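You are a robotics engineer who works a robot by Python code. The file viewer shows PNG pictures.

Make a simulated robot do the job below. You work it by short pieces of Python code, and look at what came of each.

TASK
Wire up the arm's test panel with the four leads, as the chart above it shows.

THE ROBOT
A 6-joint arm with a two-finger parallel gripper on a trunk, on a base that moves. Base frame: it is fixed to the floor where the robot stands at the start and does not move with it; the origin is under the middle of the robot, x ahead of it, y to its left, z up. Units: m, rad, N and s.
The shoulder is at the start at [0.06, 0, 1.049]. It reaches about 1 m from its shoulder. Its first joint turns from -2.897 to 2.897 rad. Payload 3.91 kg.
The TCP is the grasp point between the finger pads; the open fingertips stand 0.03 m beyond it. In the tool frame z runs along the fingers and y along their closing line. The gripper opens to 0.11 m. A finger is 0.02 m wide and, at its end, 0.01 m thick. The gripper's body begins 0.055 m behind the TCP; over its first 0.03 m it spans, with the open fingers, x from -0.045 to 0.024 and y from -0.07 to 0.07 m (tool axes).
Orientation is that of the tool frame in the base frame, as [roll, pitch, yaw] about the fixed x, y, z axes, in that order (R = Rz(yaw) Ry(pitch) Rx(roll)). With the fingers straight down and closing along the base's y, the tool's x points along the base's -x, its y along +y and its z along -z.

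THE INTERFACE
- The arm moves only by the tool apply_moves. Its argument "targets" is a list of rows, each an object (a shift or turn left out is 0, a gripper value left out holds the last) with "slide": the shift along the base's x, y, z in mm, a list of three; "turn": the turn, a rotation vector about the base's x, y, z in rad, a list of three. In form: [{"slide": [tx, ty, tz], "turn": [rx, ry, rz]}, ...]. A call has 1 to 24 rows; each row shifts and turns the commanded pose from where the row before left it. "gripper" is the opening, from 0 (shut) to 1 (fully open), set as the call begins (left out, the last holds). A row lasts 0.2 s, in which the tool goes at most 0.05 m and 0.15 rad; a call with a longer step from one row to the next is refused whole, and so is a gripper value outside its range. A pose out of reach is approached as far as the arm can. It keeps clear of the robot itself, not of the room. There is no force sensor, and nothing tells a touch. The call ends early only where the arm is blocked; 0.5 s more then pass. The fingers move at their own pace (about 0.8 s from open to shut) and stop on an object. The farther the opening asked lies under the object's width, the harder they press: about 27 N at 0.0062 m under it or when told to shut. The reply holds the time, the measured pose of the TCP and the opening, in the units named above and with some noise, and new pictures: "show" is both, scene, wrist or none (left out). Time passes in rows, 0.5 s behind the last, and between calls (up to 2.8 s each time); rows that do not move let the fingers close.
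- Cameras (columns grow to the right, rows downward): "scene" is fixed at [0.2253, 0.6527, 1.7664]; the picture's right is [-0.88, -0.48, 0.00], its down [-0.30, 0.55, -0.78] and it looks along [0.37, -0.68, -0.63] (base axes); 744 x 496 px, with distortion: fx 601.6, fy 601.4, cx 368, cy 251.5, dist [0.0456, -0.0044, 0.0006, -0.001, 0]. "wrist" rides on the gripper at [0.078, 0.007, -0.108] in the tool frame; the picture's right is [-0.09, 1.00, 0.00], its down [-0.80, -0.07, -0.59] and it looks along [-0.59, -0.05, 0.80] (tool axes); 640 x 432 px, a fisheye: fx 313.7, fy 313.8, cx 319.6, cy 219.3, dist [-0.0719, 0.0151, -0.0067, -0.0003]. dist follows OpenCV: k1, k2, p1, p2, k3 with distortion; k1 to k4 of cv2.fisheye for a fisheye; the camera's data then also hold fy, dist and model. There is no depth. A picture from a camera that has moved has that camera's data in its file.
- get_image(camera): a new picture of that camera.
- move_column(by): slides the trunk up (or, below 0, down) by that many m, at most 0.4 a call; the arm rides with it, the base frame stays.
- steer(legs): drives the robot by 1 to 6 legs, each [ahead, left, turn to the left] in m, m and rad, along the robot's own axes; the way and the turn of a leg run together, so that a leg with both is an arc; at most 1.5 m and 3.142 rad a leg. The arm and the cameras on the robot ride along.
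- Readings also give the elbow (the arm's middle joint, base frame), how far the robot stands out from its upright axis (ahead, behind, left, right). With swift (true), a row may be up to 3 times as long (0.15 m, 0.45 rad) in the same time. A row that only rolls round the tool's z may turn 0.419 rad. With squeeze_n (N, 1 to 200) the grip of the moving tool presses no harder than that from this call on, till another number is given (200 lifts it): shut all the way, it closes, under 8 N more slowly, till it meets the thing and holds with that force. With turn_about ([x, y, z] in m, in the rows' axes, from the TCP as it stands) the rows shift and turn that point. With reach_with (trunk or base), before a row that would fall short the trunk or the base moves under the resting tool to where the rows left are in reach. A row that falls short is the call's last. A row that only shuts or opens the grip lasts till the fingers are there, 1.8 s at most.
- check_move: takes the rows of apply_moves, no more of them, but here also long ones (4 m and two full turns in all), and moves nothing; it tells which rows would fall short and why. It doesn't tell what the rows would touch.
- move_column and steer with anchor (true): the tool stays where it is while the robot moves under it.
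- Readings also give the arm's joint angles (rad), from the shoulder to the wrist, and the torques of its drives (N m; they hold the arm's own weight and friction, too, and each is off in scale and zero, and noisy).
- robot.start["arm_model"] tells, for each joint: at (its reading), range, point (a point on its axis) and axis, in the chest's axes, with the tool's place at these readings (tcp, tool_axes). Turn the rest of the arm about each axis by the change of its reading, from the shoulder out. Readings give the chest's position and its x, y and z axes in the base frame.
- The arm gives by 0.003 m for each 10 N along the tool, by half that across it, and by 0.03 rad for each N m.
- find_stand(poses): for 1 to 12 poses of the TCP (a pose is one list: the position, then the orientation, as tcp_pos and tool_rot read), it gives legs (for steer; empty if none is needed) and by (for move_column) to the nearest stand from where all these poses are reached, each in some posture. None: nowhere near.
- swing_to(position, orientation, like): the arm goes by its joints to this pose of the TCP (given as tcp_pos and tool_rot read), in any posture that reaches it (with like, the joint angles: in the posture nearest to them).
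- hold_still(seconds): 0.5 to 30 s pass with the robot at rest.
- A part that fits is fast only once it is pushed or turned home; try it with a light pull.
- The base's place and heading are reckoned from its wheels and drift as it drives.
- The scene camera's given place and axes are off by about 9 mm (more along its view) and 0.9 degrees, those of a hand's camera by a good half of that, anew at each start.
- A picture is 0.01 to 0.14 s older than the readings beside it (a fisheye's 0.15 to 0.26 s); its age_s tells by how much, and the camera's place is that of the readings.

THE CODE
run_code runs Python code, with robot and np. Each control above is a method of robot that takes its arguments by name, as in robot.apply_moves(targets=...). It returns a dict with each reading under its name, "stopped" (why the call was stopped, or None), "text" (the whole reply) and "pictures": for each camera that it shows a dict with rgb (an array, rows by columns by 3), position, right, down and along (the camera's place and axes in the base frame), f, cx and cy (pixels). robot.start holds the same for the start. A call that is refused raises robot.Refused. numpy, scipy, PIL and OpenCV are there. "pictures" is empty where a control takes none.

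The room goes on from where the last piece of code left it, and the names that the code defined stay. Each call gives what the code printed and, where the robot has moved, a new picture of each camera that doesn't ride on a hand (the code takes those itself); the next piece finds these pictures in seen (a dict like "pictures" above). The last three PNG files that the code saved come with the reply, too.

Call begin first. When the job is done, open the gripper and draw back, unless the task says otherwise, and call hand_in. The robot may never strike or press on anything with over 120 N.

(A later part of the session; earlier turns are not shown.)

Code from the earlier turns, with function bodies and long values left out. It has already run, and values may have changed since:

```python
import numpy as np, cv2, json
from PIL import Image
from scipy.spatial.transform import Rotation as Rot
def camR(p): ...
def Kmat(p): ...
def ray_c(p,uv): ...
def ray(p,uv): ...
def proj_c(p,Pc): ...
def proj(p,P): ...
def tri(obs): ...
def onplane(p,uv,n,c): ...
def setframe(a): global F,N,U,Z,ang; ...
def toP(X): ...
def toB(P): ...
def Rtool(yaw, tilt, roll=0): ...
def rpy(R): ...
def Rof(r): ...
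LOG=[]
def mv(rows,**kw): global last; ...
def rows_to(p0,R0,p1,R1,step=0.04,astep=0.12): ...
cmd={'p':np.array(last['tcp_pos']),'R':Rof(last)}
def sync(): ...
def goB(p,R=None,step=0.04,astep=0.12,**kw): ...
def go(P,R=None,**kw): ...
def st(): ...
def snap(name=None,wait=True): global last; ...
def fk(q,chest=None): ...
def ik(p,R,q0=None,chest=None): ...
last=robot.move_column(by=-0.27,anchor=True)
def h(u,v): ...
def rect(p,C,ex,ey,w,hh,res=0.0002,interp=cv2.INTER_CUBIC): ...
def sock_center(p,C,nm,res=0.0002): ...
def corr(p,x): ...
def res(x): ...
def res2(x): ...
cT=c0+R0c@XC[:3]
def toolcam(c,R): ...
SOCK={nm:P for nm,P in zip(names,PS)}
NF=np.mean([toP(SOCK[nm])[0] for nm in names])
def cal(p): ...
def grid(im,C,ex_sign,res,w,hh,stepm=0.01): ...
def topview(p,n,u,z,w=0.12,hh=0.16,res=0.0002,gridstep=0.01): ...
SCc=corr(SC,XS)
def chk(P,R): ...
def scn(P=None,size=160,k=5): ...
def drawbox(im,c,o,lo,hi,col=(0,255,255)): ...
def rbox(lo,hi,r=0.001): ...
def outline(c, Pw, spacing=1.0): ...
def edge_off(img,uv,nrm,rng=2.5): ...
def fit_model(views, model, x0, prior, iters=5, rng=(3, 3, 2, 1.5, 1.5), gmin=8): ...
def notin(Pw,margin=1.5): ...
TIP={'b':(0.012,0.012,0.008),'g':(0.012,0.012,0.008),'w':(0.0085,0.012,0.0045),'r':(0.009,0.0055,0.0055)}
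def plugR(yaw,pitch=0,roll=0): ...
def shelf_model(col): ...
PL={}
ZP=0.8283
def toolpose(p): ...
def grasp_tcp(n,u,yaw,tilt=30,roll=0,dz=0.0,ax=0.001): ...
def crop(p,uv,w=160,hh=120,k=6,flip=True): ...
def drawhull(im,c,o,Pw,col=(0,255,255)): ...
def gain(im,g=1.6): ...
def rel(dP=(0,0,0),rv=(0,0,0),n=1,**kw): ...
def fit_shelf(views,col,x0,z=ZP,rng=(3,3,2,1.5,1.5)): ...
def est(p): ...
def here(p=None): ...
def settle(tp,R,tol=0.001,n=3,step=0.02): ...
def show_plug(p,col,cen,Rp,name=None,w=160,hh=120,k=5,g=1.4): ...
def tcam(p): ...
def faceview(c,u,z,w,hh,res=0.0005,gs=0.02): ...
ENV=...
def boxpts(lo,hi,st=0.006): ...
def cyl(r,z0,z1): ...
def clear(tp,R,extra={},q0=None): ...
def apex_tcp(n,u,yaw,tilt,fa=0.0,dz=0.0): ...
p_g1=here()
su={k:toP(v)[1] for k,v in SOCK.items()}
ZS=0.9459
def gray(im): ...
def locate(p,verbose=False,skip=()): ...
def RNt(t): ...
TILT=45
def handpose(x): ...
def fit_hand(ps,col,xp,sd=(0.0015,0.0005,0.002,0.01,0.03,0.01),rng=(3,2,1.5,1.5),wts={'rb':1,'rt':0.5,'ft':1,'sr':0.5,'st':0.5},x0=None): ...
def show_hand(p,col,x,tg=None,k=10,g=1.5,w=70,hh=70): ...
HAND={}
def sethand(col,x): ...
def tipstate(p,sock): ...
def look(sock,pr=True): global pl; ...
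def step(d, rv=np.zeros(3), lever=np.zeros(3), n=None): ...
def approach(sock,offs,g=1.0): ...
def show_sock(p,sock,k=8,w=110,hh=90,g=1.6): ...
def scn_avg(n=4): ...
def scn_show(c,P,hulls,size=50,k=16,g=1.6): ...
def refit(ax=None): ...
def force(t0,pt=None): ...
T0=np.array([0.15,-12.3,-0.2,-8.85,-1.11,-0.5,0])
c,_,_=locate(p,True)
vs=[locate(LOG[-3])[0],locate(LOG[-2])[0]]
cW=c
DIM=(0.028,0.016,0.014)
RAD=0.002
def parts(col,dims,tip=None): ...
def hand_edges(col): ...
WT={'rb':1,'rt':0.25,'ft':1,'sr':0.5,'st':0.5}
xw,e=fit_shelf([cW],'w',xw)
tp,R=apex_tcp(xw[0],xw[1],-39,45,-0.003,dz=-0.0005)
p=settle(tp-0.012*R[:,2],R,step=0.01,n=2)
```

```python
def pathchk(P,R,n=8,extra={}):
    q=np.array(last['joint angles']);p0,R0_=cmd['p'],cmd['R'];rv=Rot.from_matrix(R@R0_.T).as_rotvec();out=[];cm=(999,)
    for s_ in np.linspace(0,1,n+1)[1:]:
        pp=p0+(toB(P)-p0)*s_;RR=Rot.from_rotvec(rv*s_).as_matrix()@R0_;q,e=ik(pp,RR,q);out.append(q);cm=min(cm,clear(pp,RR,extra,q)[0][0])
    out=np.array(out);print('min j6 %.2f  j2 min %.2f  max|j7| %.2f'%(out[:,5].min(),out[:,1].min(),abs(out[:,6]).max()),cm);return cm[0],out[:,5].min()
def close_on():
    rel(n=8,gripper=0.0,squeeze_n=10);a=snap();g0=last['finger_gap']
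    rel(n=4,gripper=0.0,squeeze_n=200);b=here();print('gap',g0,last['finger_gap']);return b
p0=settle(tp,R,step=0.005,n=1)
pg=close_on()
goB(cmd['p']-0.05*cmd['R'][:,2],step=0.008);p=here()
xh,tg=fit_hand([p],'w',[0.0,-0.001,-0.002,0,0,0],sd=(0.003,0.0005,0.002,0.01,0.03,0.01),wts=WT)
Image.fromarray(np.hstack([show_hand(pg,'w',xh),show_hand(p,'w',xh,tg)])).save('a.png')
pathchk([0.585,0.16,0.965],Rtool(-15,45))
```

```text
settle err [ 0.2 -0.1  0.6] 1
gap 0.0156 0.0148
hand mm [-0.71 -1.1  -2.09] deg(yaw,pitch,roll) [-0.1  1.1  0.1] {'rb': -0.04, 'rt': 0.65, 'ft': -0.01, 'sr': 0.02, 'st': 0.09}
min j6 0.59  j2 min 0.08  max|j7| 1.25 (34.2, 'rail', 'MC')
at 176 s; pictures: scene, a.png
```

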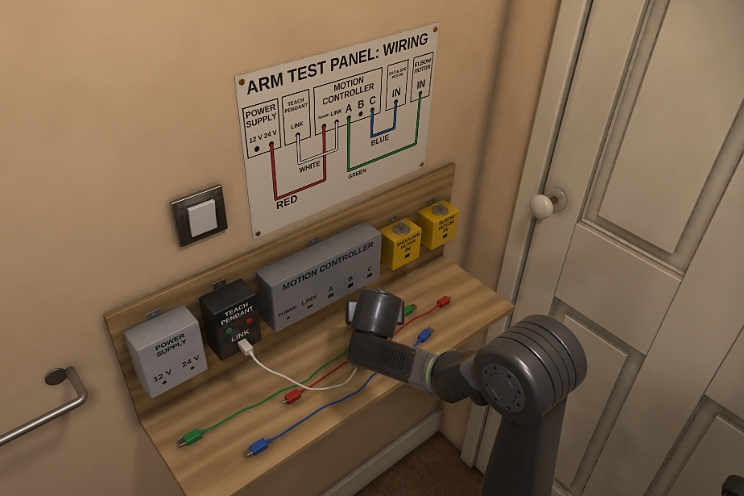

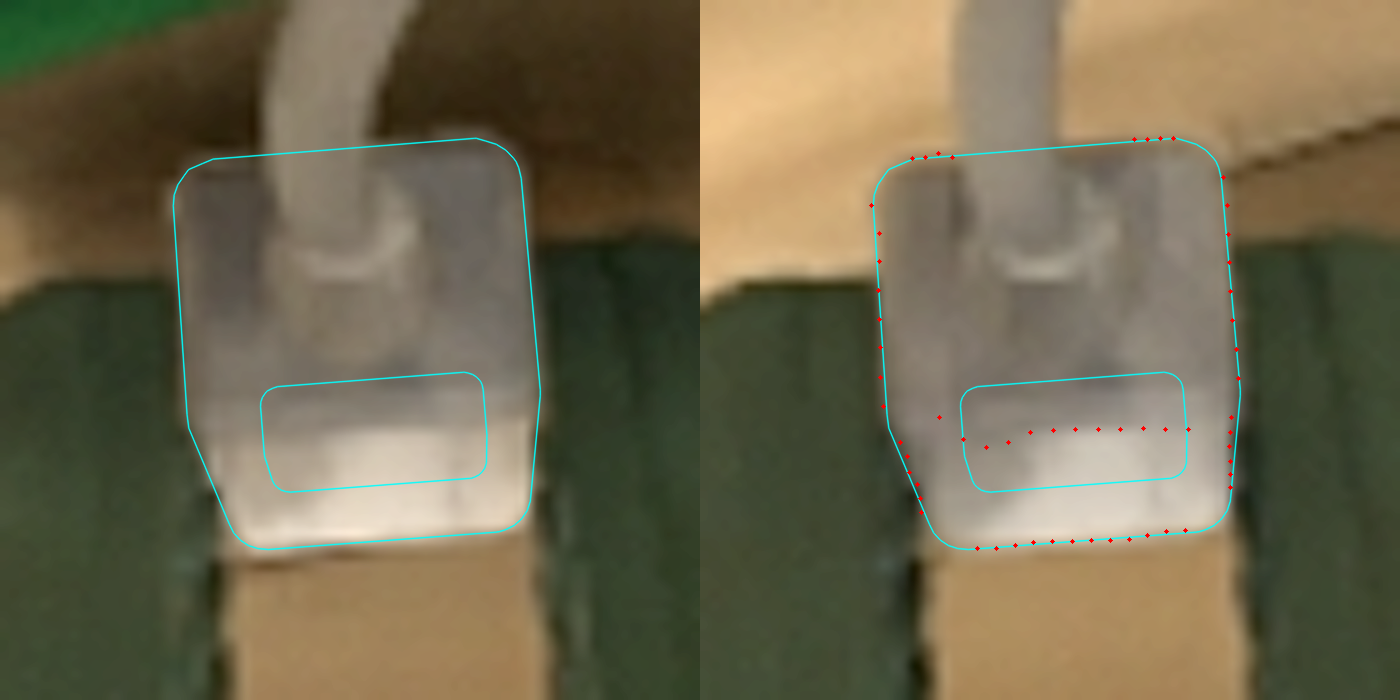

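```python
go([0.585,0.16,0.965],Rtool(-15,45),step=0.015,astep=0.08)
go([0.585,su['CL'],0.969],Rtool(0,44),step=0.015,astep=0.08);p=here()
xh,tg=fit_hand([p],'w',[0.001,-0.001,-0.002,0,0,0],sd=(0.0005,0.0005,0.002,0.01,0.03,0.01),wts=WT);sethand('w',xh)
i1=show_hand(p,'w',xh,tg)
approach('CL',[-0.024,-0.018,-0.014,-0.011,-0.008])
Image.fromarray(pl['rgb']).resize((1280,864),Image.BICUBIC).save('a.png')
Image.fromarray(np.hstack([i1,show_sock(pl,'CL',k=7,w=120,hh=100)])).save('b.png')
```

```text
hand mm [-2.57 -1.06 -1.76] deg(yaw,pitch,roll) [-0.1  0.7  0. ] {'rb': -0.09, 'rt': 1.43, 'ft': -0.03, 'sr': -0.02, 'st': 0.17}
tip n,u,z mm [-36.27  -1.95   0.13] rot deg [0.13 1.25 0.11] marks 13 0.08 gap 0.0148 tq [0.17, -8.85, -0.16, -9.11, -1.03, -0.75, 0.01]
tip n,u,z mm [-23.26  -0.47  -0.55] rot deg [ 0.09  0.27 -0.24] marks 13 0.08 gap 0.0148 tq [0.1, -9.72, -0.08, -9.22, -1.02, -0.78, -0.03]
tip n,u,z mm [-18.43   0.2   -0.27] rot deg [-0.22  0.01 -0.23] marks 13 0.08 gap 0.0148 tq [0.09, -10.37, -0.42, -9.2, -0.99, -0.78, -0.01]
tip n,u,z mm [-14.44  -0.08  -0.01] rot deg [-0.22 -0.02 -0.23] marks 12 0.07 gap 0.0148 tq [0.17, -10.33, -0.12, -8.97, -1.0, -0.77, -0.01]
tip n,u,z mm [-10.25   0.06  -0.48] rot deg [-0.22 -0.1  -0.23] marks 12 0.06 gap 0.0148 tq [0.08, -10.83, -0.16, -8.99, -1.01, -0.77, 0.0]
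tip n,u,z mm [-8.01  0.4   0.56] rot deg [-0.22 -0.04 -0.24] marks 13 0.07 gap 0.0148 tq [0.02, -10.92, -0.01, -9.0, -1.0, -0.77, -0.02]
at 187 s; pictures: scene, a.png, b.png
```

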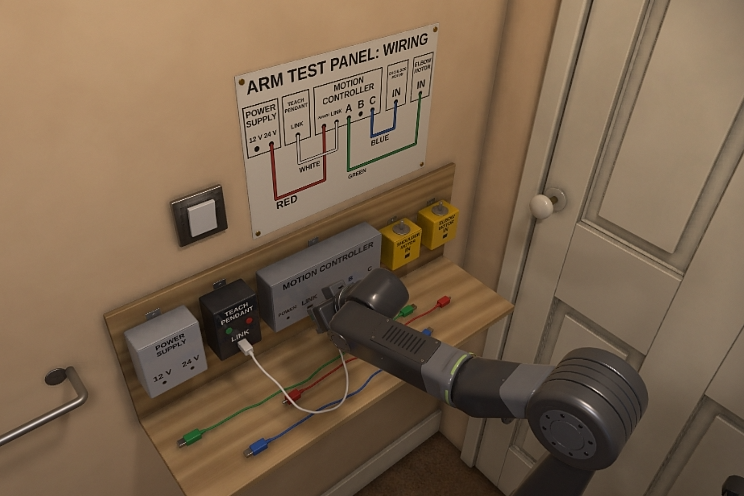

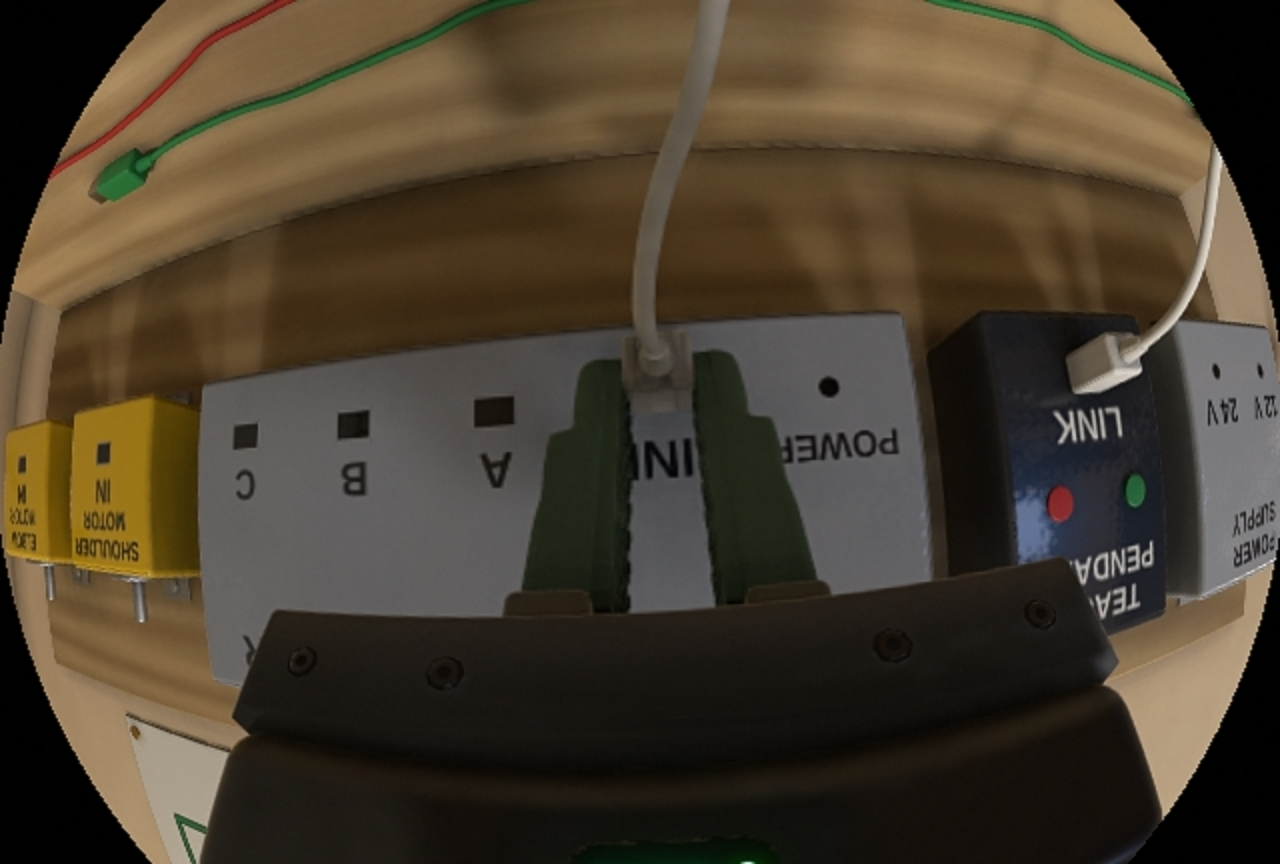

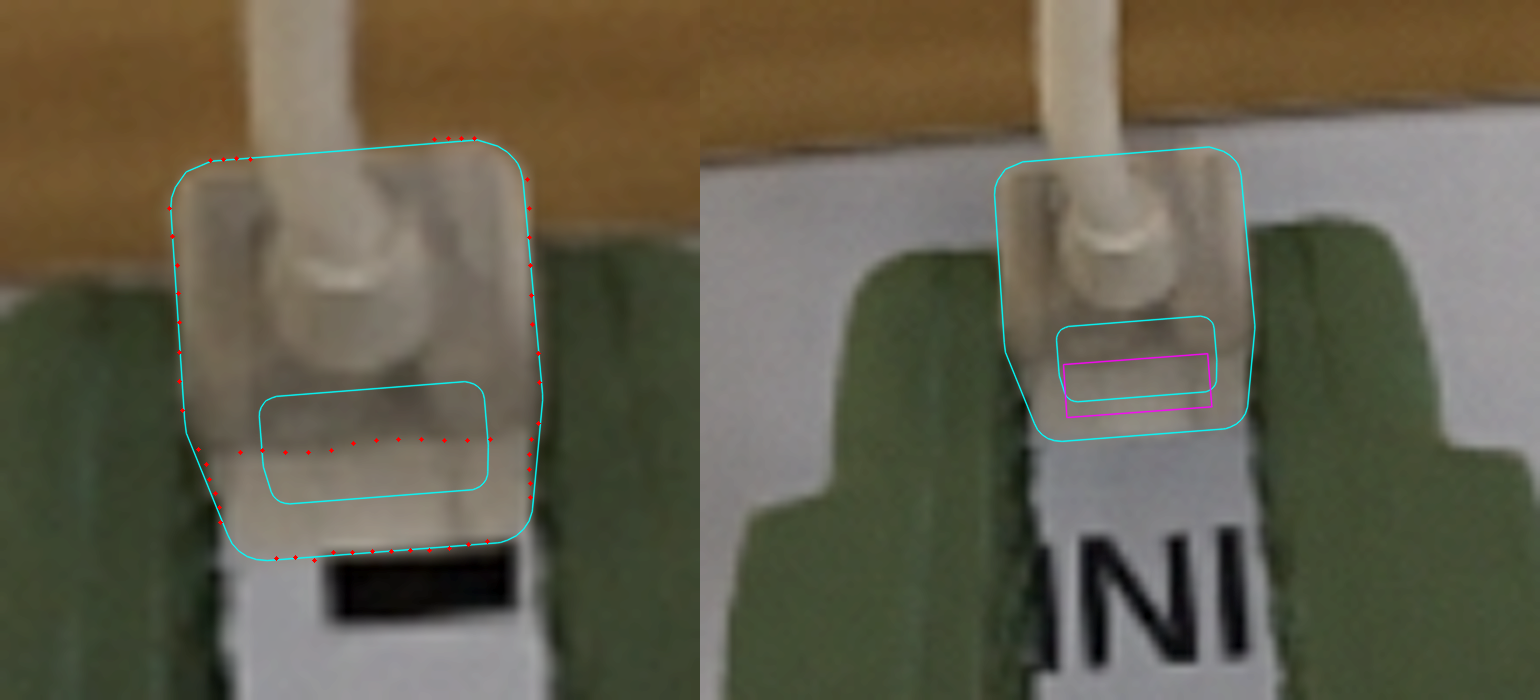

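```python
def shift_ax(x,ax):
    x=np.array(x);cam=RNt(TILT).T@(cT-np.array([0,0,0.03]));d=x[:3]-cam;x[:3]=x[:3]+d*(ax-x[0])/d[0];return x
def push(sock,fmax=15,nmax=16,ds=0.002,zoff=0.0):
    global T0
    e,rv,lever=look(sock,False);T0=np.array(last['joint torques']);f=np.zeros(3);touched=False
    for i in range(nmax):
        d=np.array([ds,0,0.])
        if not touched: d[1:]=-0.7*(e[1:]-[0,zoff])
        e0=e;step(d);e,rv,lever=look(sock,False);f=force(T0)
        print('tip',np.round(e*1000,2),'rot',np.round(np.degrees(rv),1),'F',np.round(f,1))
        if np.linalg.norm(f)>3: touched=True
        if np.linalg.norm(f)>fmax: break
    return e,f
sethand('w',shift_ax(HAND['x'],0.0))
push('CL');refit()
Image.fromarray(show_sock(pl,'CL',k=7,w=120,hh=100)).save('b.png')
```

```text
tip [-3.2   0.15  0.05] rot [-0.2 -0.1 -0.2] F [-0.8  0.4  0.3]
tip [-0.78 -0.23  0.55] rot [-0.2 -0.2 -0.2] F [-0.9  0.2  0.3]
tip [ 0.43 -0.99 -0.33] rot [-0.2 -0.1 -0.3] F [-0.7  0.7  0.2]
tip [ 1.52 -0.02 -0.34] rot [-0.3 -0.2 -0.4] F [ 0.4  1.2 -0.3]
tip [ 3.07  0.21 -0.32] rot [-0.2  0.3 -0.3] F [3.4 0.8 2.1]
tip [ 3.92  0.19 -0.3 ] rot [-0.2  0.4 -0.3] F [5.5 1.  2. ]
tip [ 4.58  0.19 -0.3 ] rot [-0.2  0.5 -0.2] F [7.7 0.  1.7]
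tip [ 5.29  0.19 -0.31] rot [-0.2  0.4 -0.3] F [9.7 0.9 0.3]
tip [ 8.35  0.26 -0.33] rot [-0.2  0.3  0. ] F [ 8.5  1.5 -0.2]
tip [ 9.6   0.22 -0.33] rot [-0.2  0.3  0. ] F [11.   1.4  0.6]
tip [ 9.6   0.21 -0.36] rot [-0.2  0.6  0. ] F [13.6  1.5  1.1]
tip [ 9.62  0.21 -0.39] rot [-0.2  1.  -0. ] F [20.5  1.6  1.3]
hand mm [-0.01 -1.11 -2.55] deg(yaw,pitch,roll) [-0.2  0.3 -0.1] {'rb': -0.1, 'rt': 0.56, 'ft': -0.0, 'sr': 0.0, 'st': 0.04}
at 199 s; pictures: scene, b.png
```

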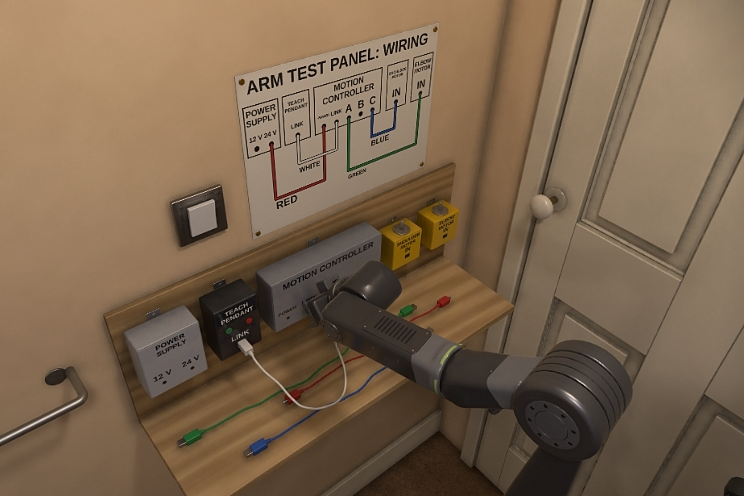

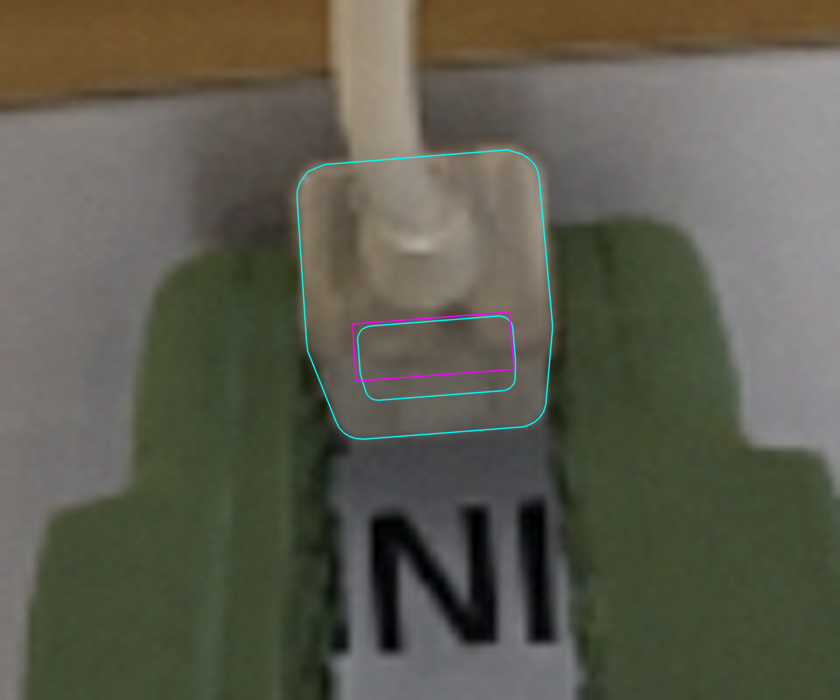

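```python
def pulltest(sock,fp=-2.0):
    e0,_,_=look(sock,False);f=force(T0)
    for i in range(14):
        d=-0.0025 if f[0]>9 else -0.001
        step((d,0,0));e,rv,lever=look(sock,False);f=force(T0)
        if f[0]<fp or e0[0]-e[0]>0.0008: break
    print('pull F',np.round(f,1),'moved out mm',round((e0[0]-e[0])*1000,2))
    for i in range(5):
        step((0.0015,0,0));e,rv,lever=look(sock,False);f=force(T0)
        if f[0]>4: break
    print('reseat F',np.round(f,1),'out mm',round((e0[0]-e[0])*1000,2));return e0[0]-e[0]
def release(g=0.25):
    rel(n=4,gripper=g);p=here();goB(cmd['p']-0.05*cmd['R'][:,2]+[0,0,0.015],step=0.01);return p
def seated(p,sock,col,k=6,w=110,hh=90):
    c,_,_=locate(p);im,o=crop(p,proj(c,SOCK[sock]-0.014*N)[0],w,hh,k);im=gain(im,1.3)
    drawhull(im,c,o,toB([NF-DIM[0]/2,su[sock],ZS])+parts(col,DIM)[0]@plugR(0).T);return im
if pulltest('CL')<0.0006:
    release()
    go([0.56,0.17,1.02],Rtool(30,30),gripper=0.6,step=0.02);p=snap('a.png')
    Image.fromarray(np.hstack([seated(p,'CL','w'),seated(p,'TL','w')])).save('b.png')
    go([0.55,0.0,1.0],Rtool(0,15));pv=here()
```

```text
pull F [-3.7  3.4 -0.2] moved out mm 0.02
reseat F [6.4 0.6 1.7] out mm 0.05
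at 216 s; pictures: scene, a.png, b.png
```

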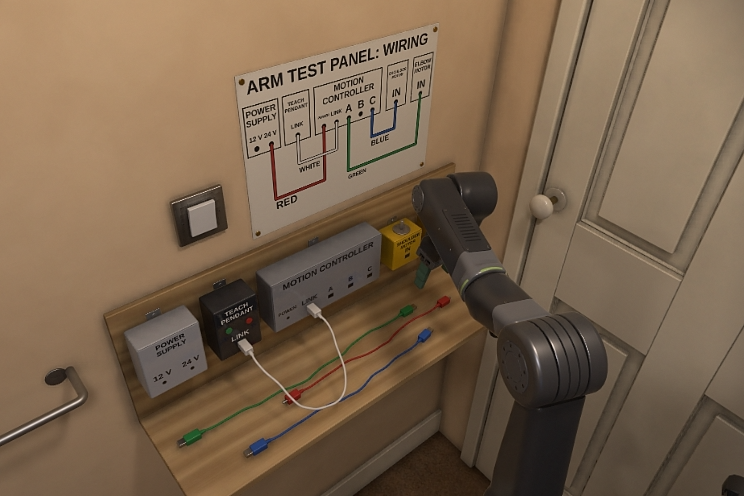

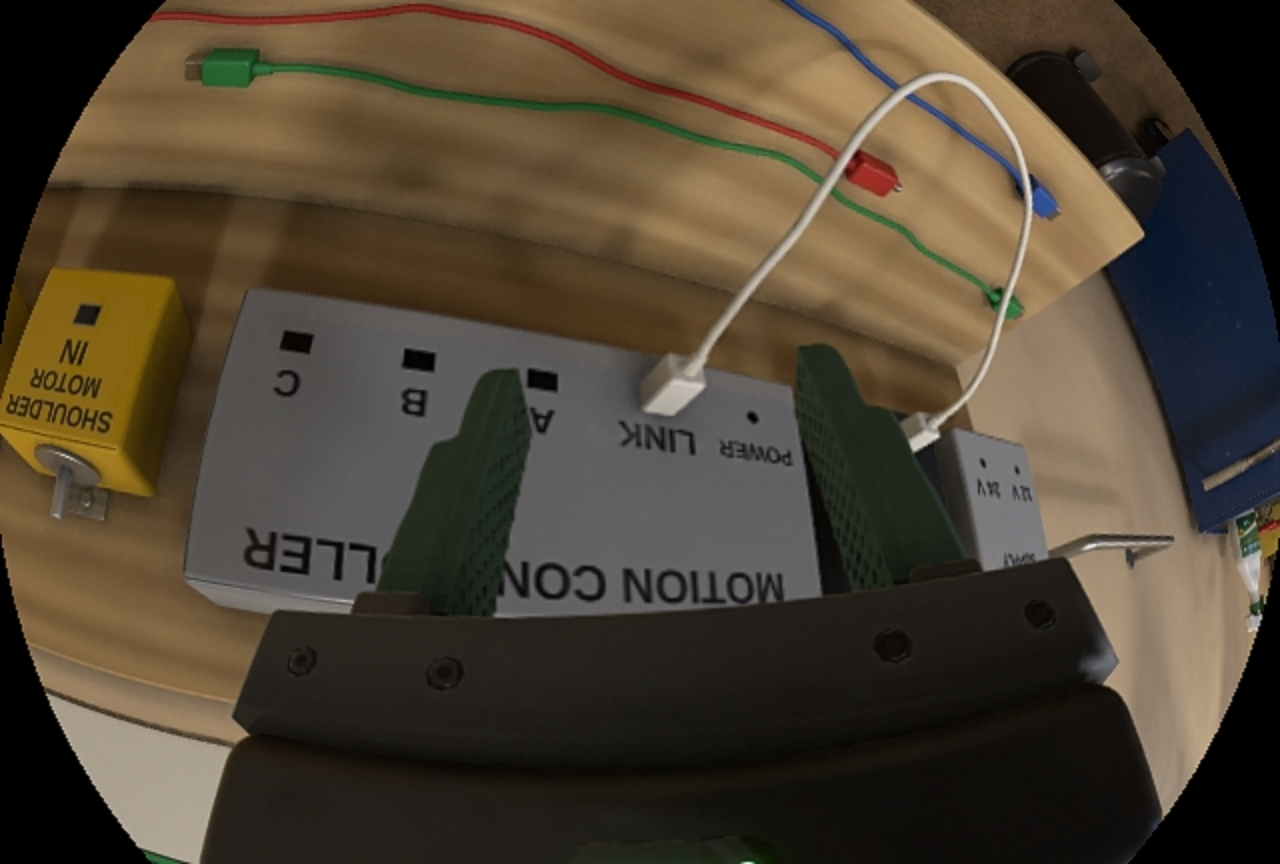

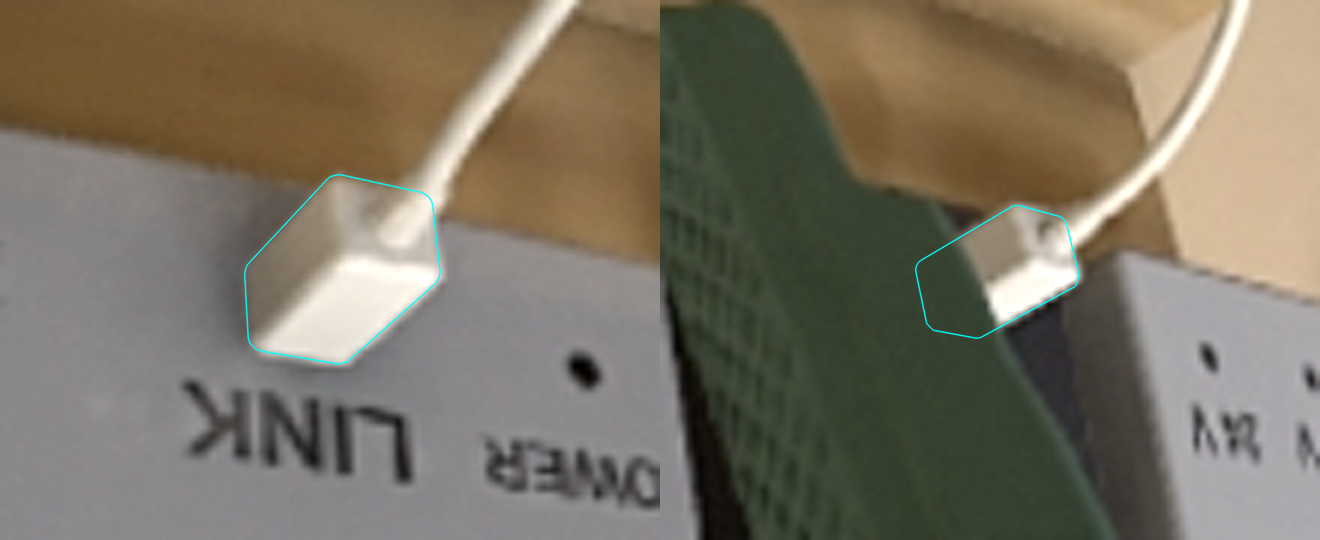

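```python
X,e=tri([(SCc,(318,409)),(locate(p)[0],h(945,73))]);print('white loop tip',toP(X),e)
ENV['shelf']=([0.489,-0.216,0.79],[0.72,0.563,0.8213])
def plugbox(k): return ([NF-0.045,su[k]-0.009,ZS-0.012],[NF,su[k]+0.009,ZS+0.008])
ENV['pTL']=plugbox('TL');ENV['pCL']=plugbox('CL')
def apex_tcp(n,u,yaw,tilt,fa=0.0,dz=0.0):
    R=Rtool(yaw,tilt);f=np.cos(np.radians(yaw))*N+np.sin(np.radians(yaw))*U
    return toB([n,u,0.8213+0.0015+dz])+fa*f-R@np.array([0.01,0,0.03]),R
def pregrasp(col,x,yaw,tilt,g=0.3,fa=None,via=0.09):
    global TILT
    TILT=tilt
    if fa is None: fa=-0.01*np.cos(np.radians(tilt))+0.002
    tp,R=apex_tcp(x[0],x[1],yaw,tilt,fa);cl=min(clear(tp-b*R[:,2],R)[0][0] for b in (0,0.02,0.05));print('clear',cl)
    assert cl[0]>3
    here();P=toP(tp-via*R[:,2]+[0,0,0.02]);c_,j6=pathchk(P,R);assert c_>5 and j6>0.25
    go(P,R,gripper=g,step=0.03);here();goB(tp-0.03*R[:,2],R,step=0.02);here();p=settle(tp-0.014*R[:,2],R,step=0.01,n=2);st()
    show_plug(p,col,toB([x[0],x[1],ZP]),plugR(x[2]),'b.png',200,140,5);Image.fromarray(p['rgb']).resize((1280,864),Image.BICUBIC).save('a.png')
    return tp,R
cV=locate(pv,True)[0]
xr,e=fit_shelf([cV],'r',PL['rR'][[0,1,3]]);print(xr,np.degrees(xr[2]),e)
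tp,R=pregrasp('r',xr,-75,35)
```

```text
white loop tip [0.5137 0.3043 0.8399] [array([3.9, 3.6]), array([-1.8,  8.8])]
['PW', 'CLt', 'A', 'At', 'B', 'SH', 'SHt', 'EL', 'ELt'] [ 0.9 -0.4 -1.  -2.4 -1.  -0. ] 0.07
[ 0.5918 -0.0913 -1.5465] -88.60623038761366 0.12998487481593254
clear (26.0, 'rail', 'SH')
min j6 1.10  j2 min 0.26  max|j7| 1.31 (37.7, 'rail', 'SH')
settle err [ 0.8  1.  -0.1] 2
t 224.0 tcpP [ 0.5863 -0.0674  0.8643] err mm [-0.3  0.5 -0.2] rot err [-0. -0. -0.] gap 0.033 q [0.668, 0.473, 0.0, 1.506, -0.658, 0.927, 1.363]
at 224 s; pictures: scene, b.png, a.png
```

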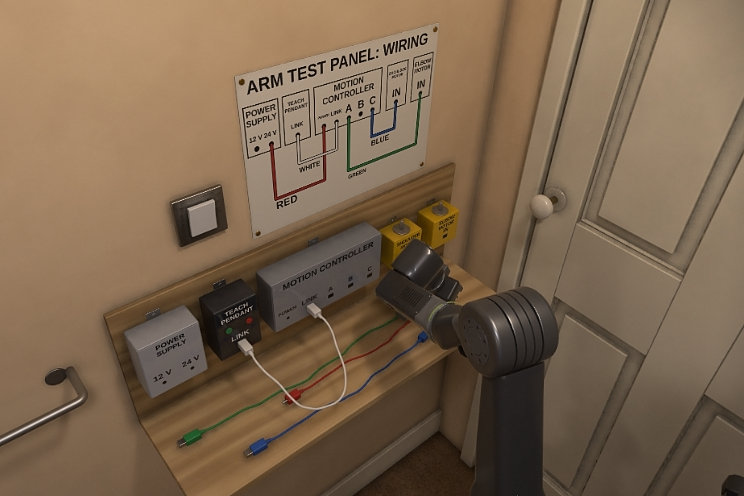

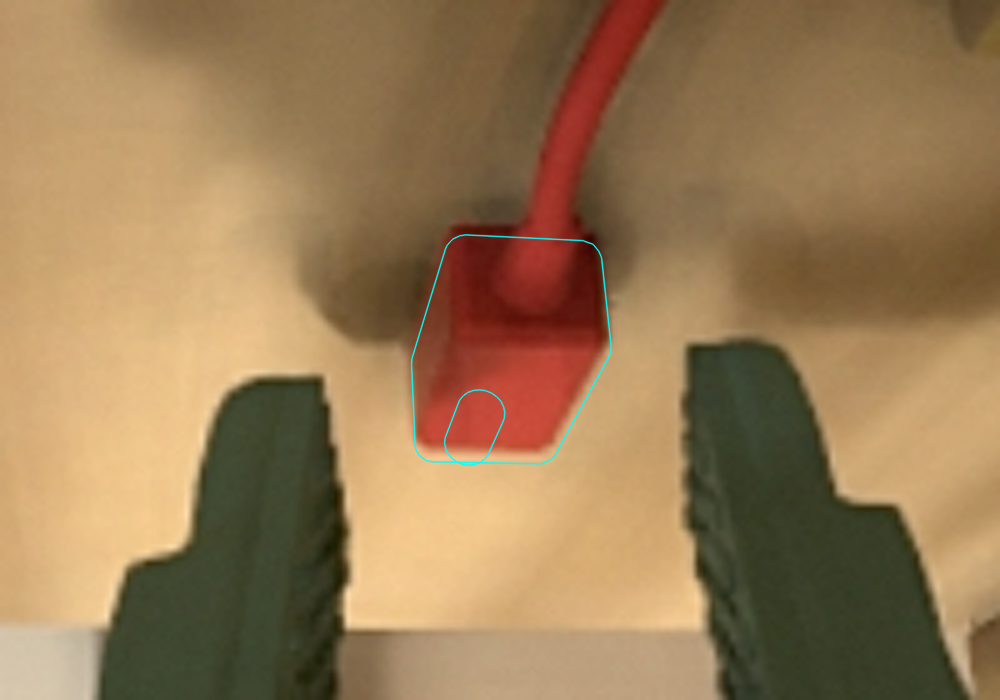

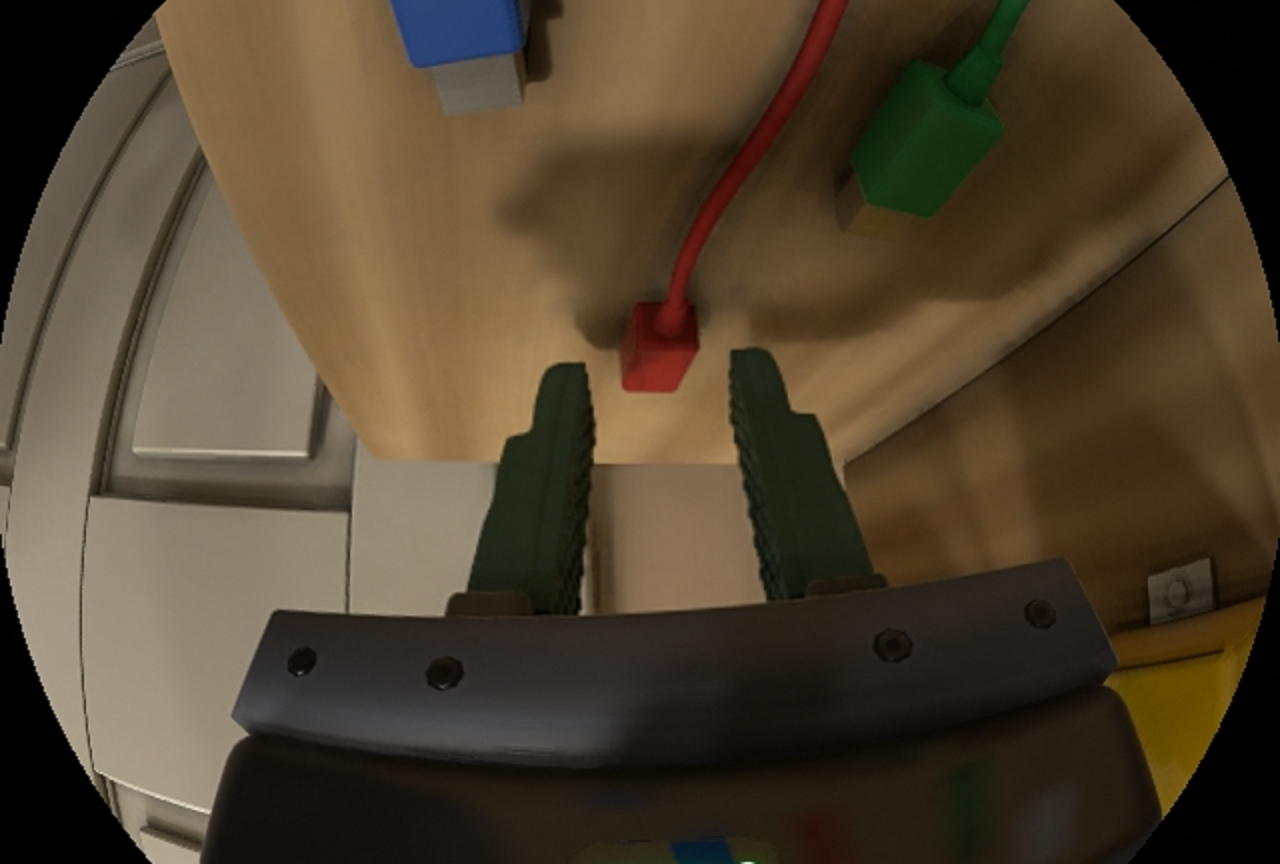

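```python
p0=settle(tp-[0,0,0.0005],R,step=0.005,n=1)
pg=close_on()
rel([0,0,0.012],n=3)
tp2,R2=apex_tcp(0.585,-0.222,-80,35,-0.006,dz=0.015);pathchk(toP(tp2),R2)
goB(tp2,R2,step=0.01);here()
tp3,R3=apex_tcp(0.59,-0.192,-70,35,-0.006,dz=0.0005);print(clear(tp3,R3))
goB(tp3+[0,0,0.008],R3,step=0.008);here();p=settle(tp3,R3,step=0.004,n=1)
Image.fromarray(p['rgb']).resize((1280,864),Image.BICUBIC).save('a.png')
```

```text
settle err [-1.1  0.4  1.2] 1
gap 0.0154 0.0148
min j6 0.91  j2 min 0.50  max|j7| 1.34 (25.2, 'rail', 'SH')
([(31.5, 'rail', 'EL'), (34.7, 'block', 'EL')], np.float64(0.0))
settle err [0.3 1.1 0.1] 1
at 239 s; pictures: scene, a.png
```

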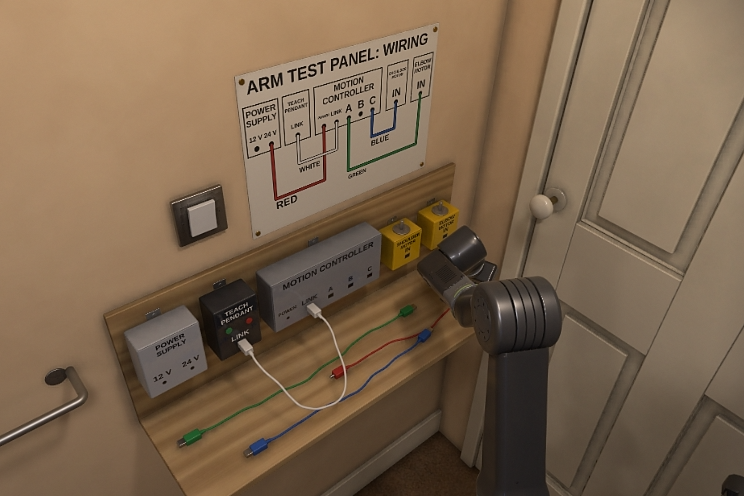

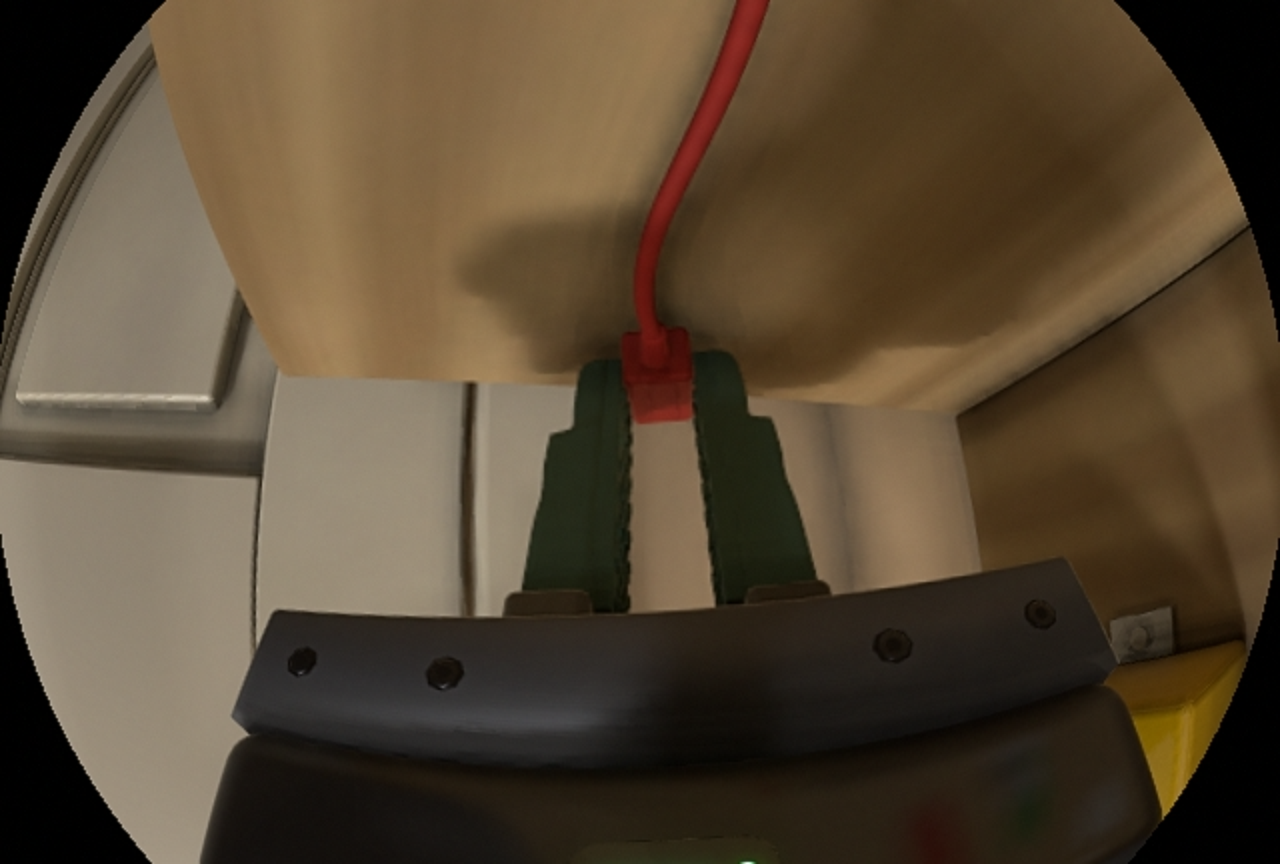

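```python
p=release(0.3)
go([0.55,-0.05,1.0],Rtool(-20,25));here()
go([0.55,0.15,1.0],Rtool(0,10),gripper=0.6);p=snap('a.png');cV=locate(p,True)[0]
Image.fromarray(topview(cV,0.59,0.13,0.83,0.36,0.22,0.0003)).save('b.png')
```

```text
['TLt', 'A', 'At', 'B', 'Bt', 'SH', 'SHt'] [-0.  -1.4 -0.5 -0.1 -0.5  1. ] 0.09
at 248 s; pictures: scene, a.png, b.png
```

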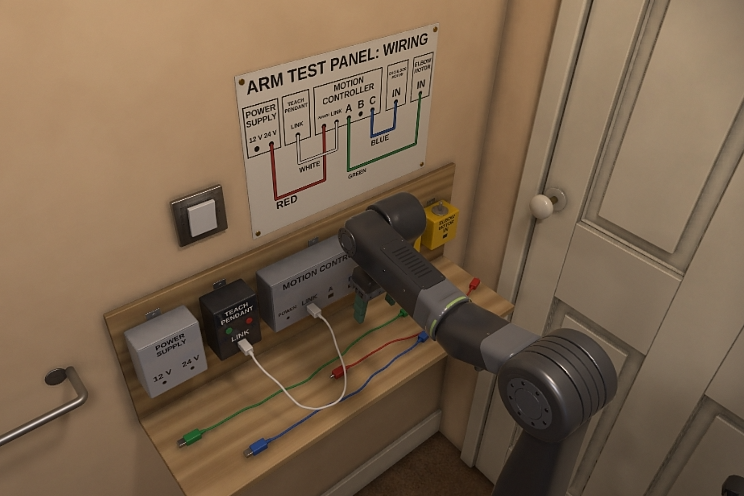

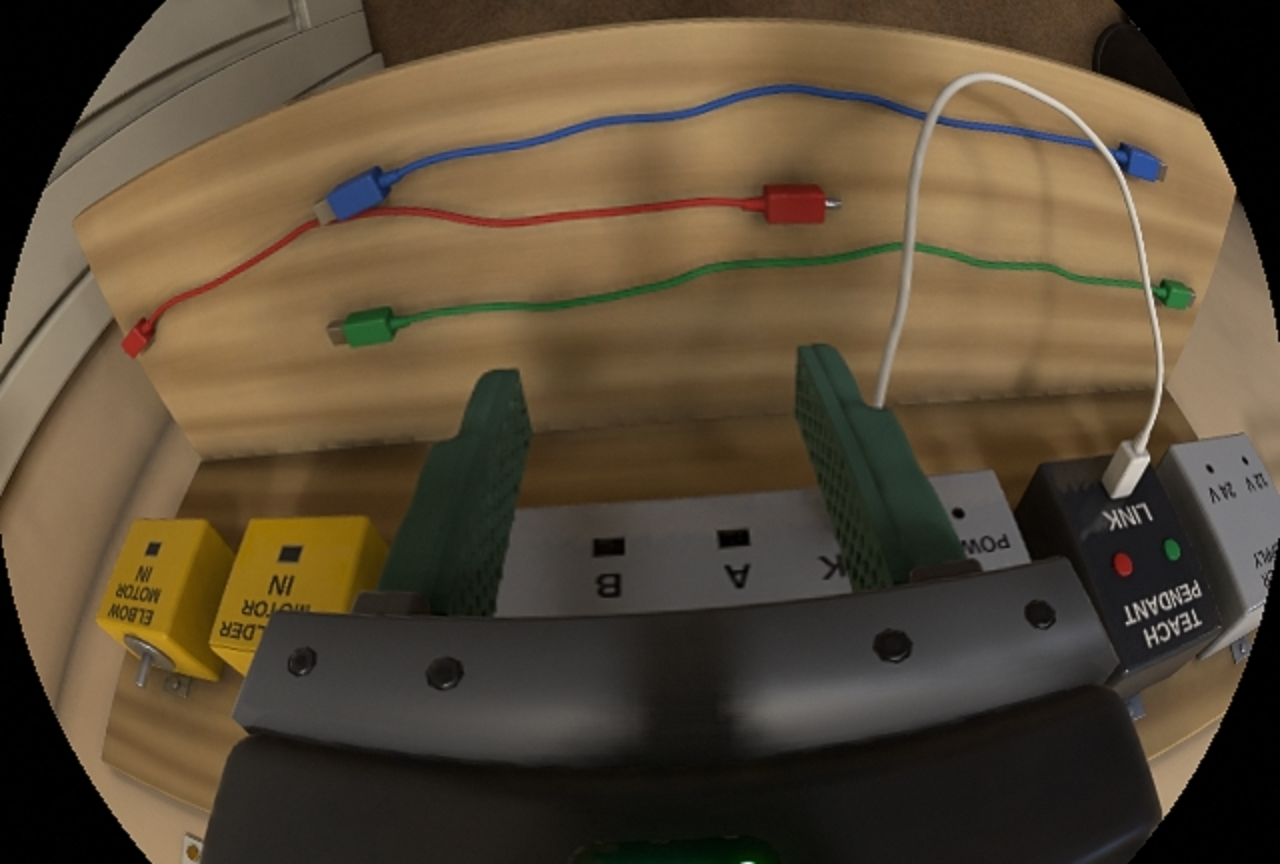

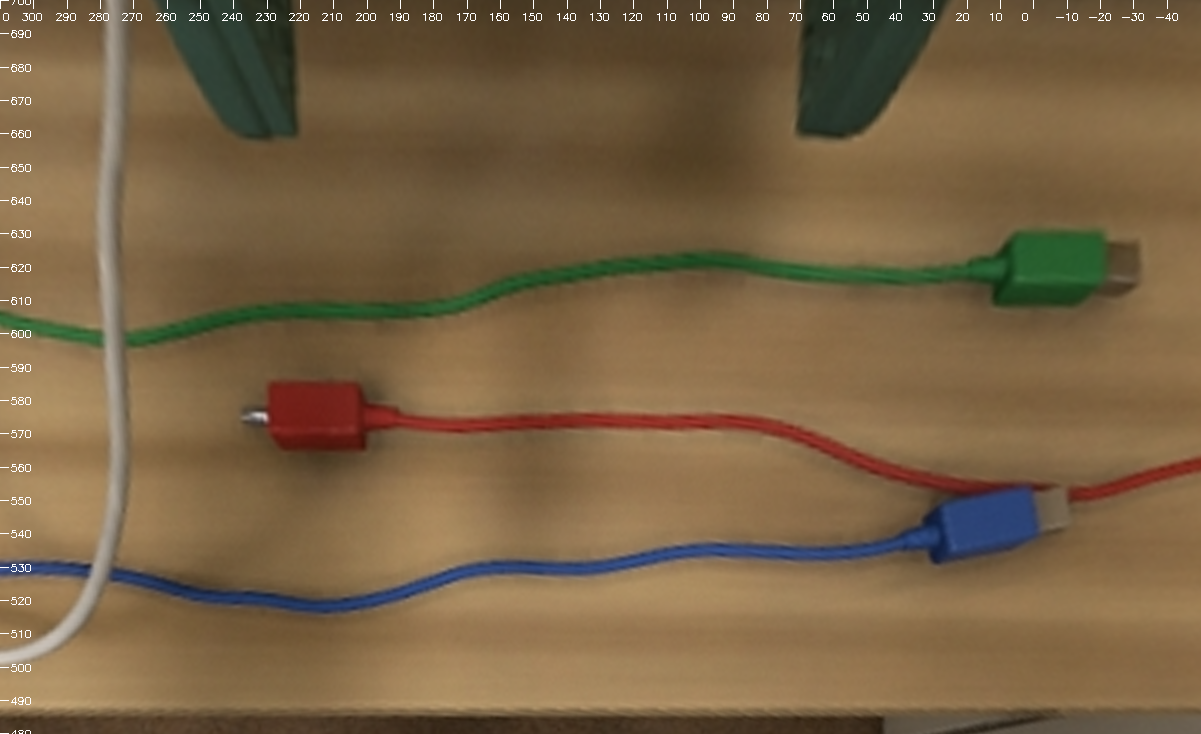

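```python
DIM=(0.0275,0.0154,0.0133);RAD=0.0013;TIP['r']=(0.0085,0.005,0.005)
xr,e=fit_shelf([cV],'r',np.array([0.5755,0.214,np.radians(90)]));print(xr,np.degrees(xr[2]),e)
here();go([0.54,0.13,1.0],Rtool(60,35))
tp,R=pregrasp('r',xr,83,40,g=0.27)
```

```text
[0.5759 0.2149 1.5557] 89.13246302893923 0.14690310229169495
clear (29.0, 'sensor', 'pCL')
min j6 1.60  j2 min 0.26  max|j7| 1.76 (43.1, 'rail', 'MC')
settle err [-0.7 -0.1 -0.7] 1
t 256.5 tcpP [0.573  0.189  0.8625] err mm [1.1 0.4 0.2] rot err [0.    0.    0.001] gap 0.0301 q [0.644, 0.454, 0.0, 1.342, 0.693, 1.484, -1.817]
at 257 s; pictures: scene, b.png, a.png
```

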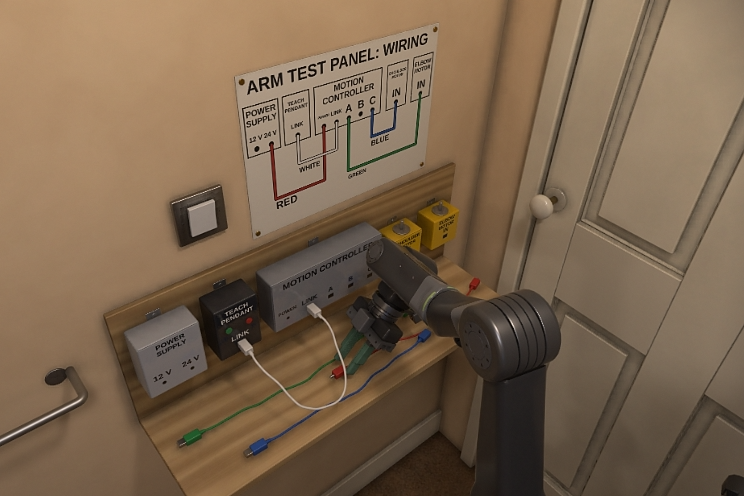

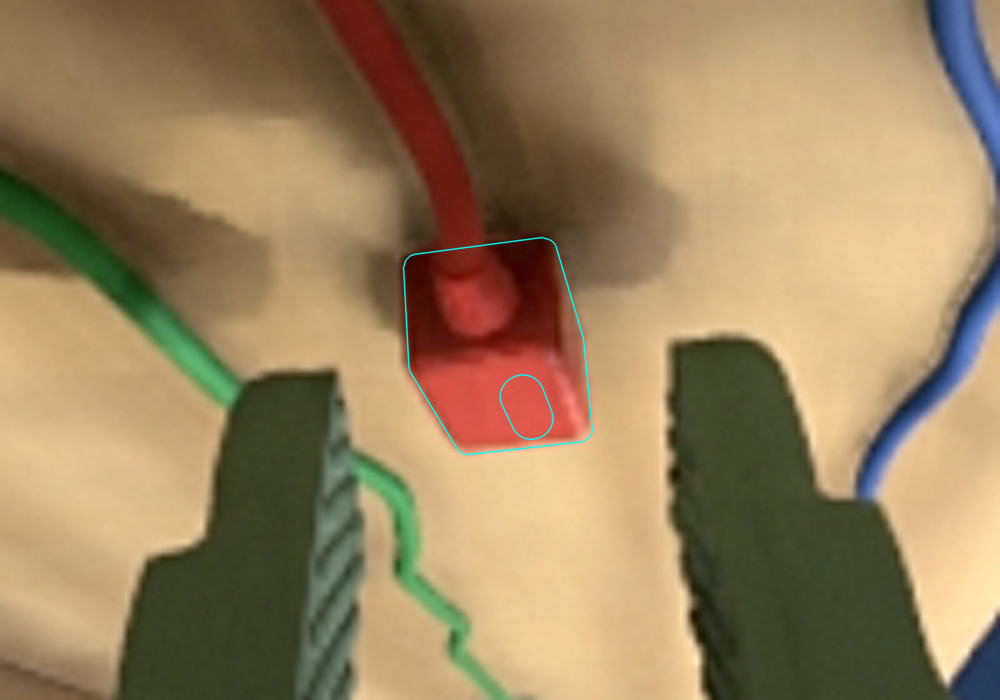

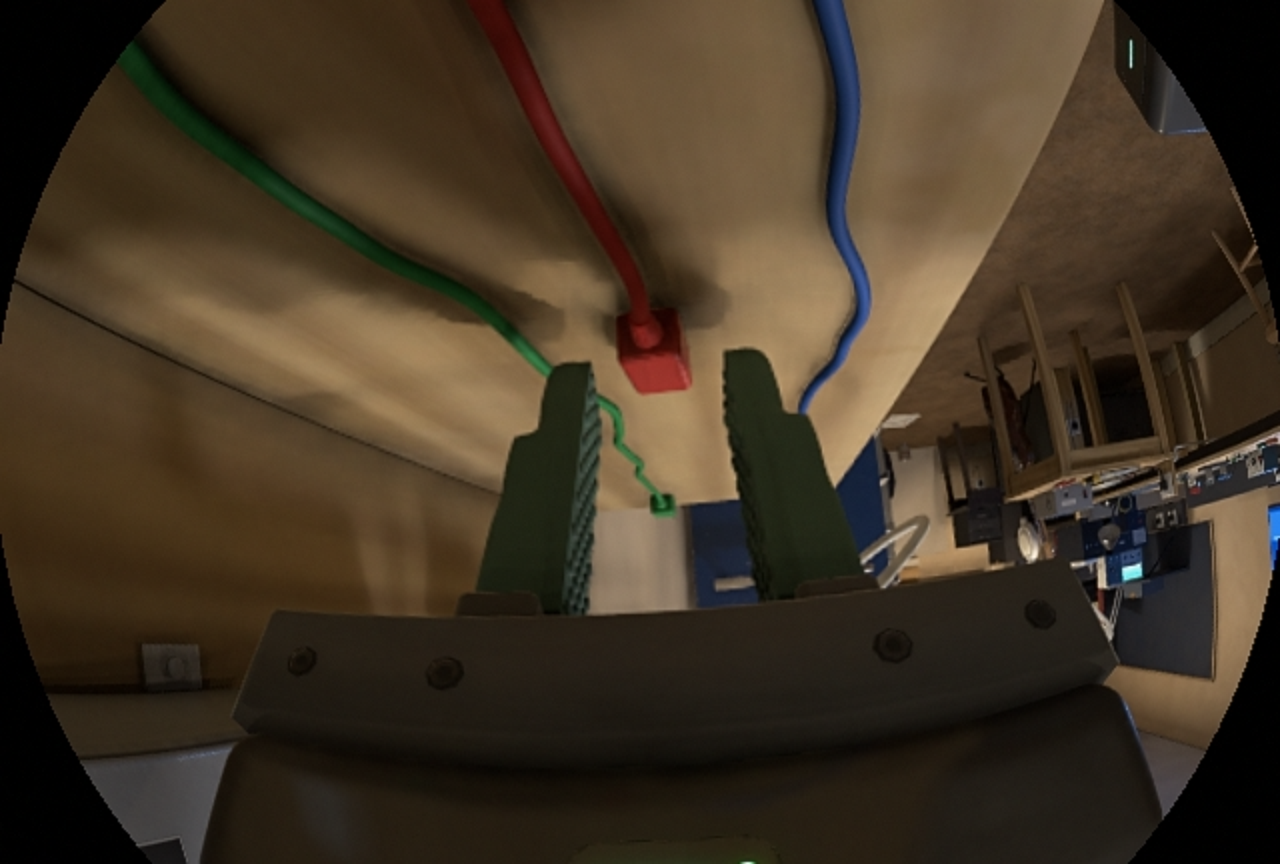

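```python
p0=settle(tp-[0,0,0.0005],R,step=0.005,n=1)
t_,R_=est(p0);print('expected in hand',np.round(RNt(TILT).T@(R_.T@(toB([xr[0],xr[1],ZP])-t_)-[0,0,0.03])*1000,1))
pg=close_on()
rel([0,-0.02,0.04],n=6);rel([-0.005,-0.015,0.05],n=5);p=here()
xh,tg=fit_hand([p],'r',[-0.002,-0.001,-0.001,0,0,0],sd=(0.003,0.0005,0.002,0.01,0.03,0.01),wts=WT)
Image.fromarray(np.hstack([show_hand(pg,'r',xh),show_hand(p,'r',xh,tg)])).save('b.png')
pathchk([0.565,0.17,0.99],Rtool(0,40))
go([0.565,0.17,0.99],Rtool(0,40),step=0.012,astep=0.08)
go([0.57,su['PW'],0.99],Rtool(0,40),step=0.012);p=snap('a.png')
```

```text
settle err [0.8 0.1 1. ] 1
expected in hand [-2.2  0.7 -1.5]
gap 0.0155 0.0148
hand mm [-4.88 -0.93 -0.59] deg(yaw,pitch,roll) [-0.1  0.6 -0. ] {'rb': -0.25, 'rt': 0.89, 'ft': 0.16, 'sr': -0.12, 'st': 0.07}
min j6 0.82  j2 min 0.03  max|j7| 1.59 (45.9, 'rail', 'MC')
at 275 s; pictures: scene, b.png, a.png
```

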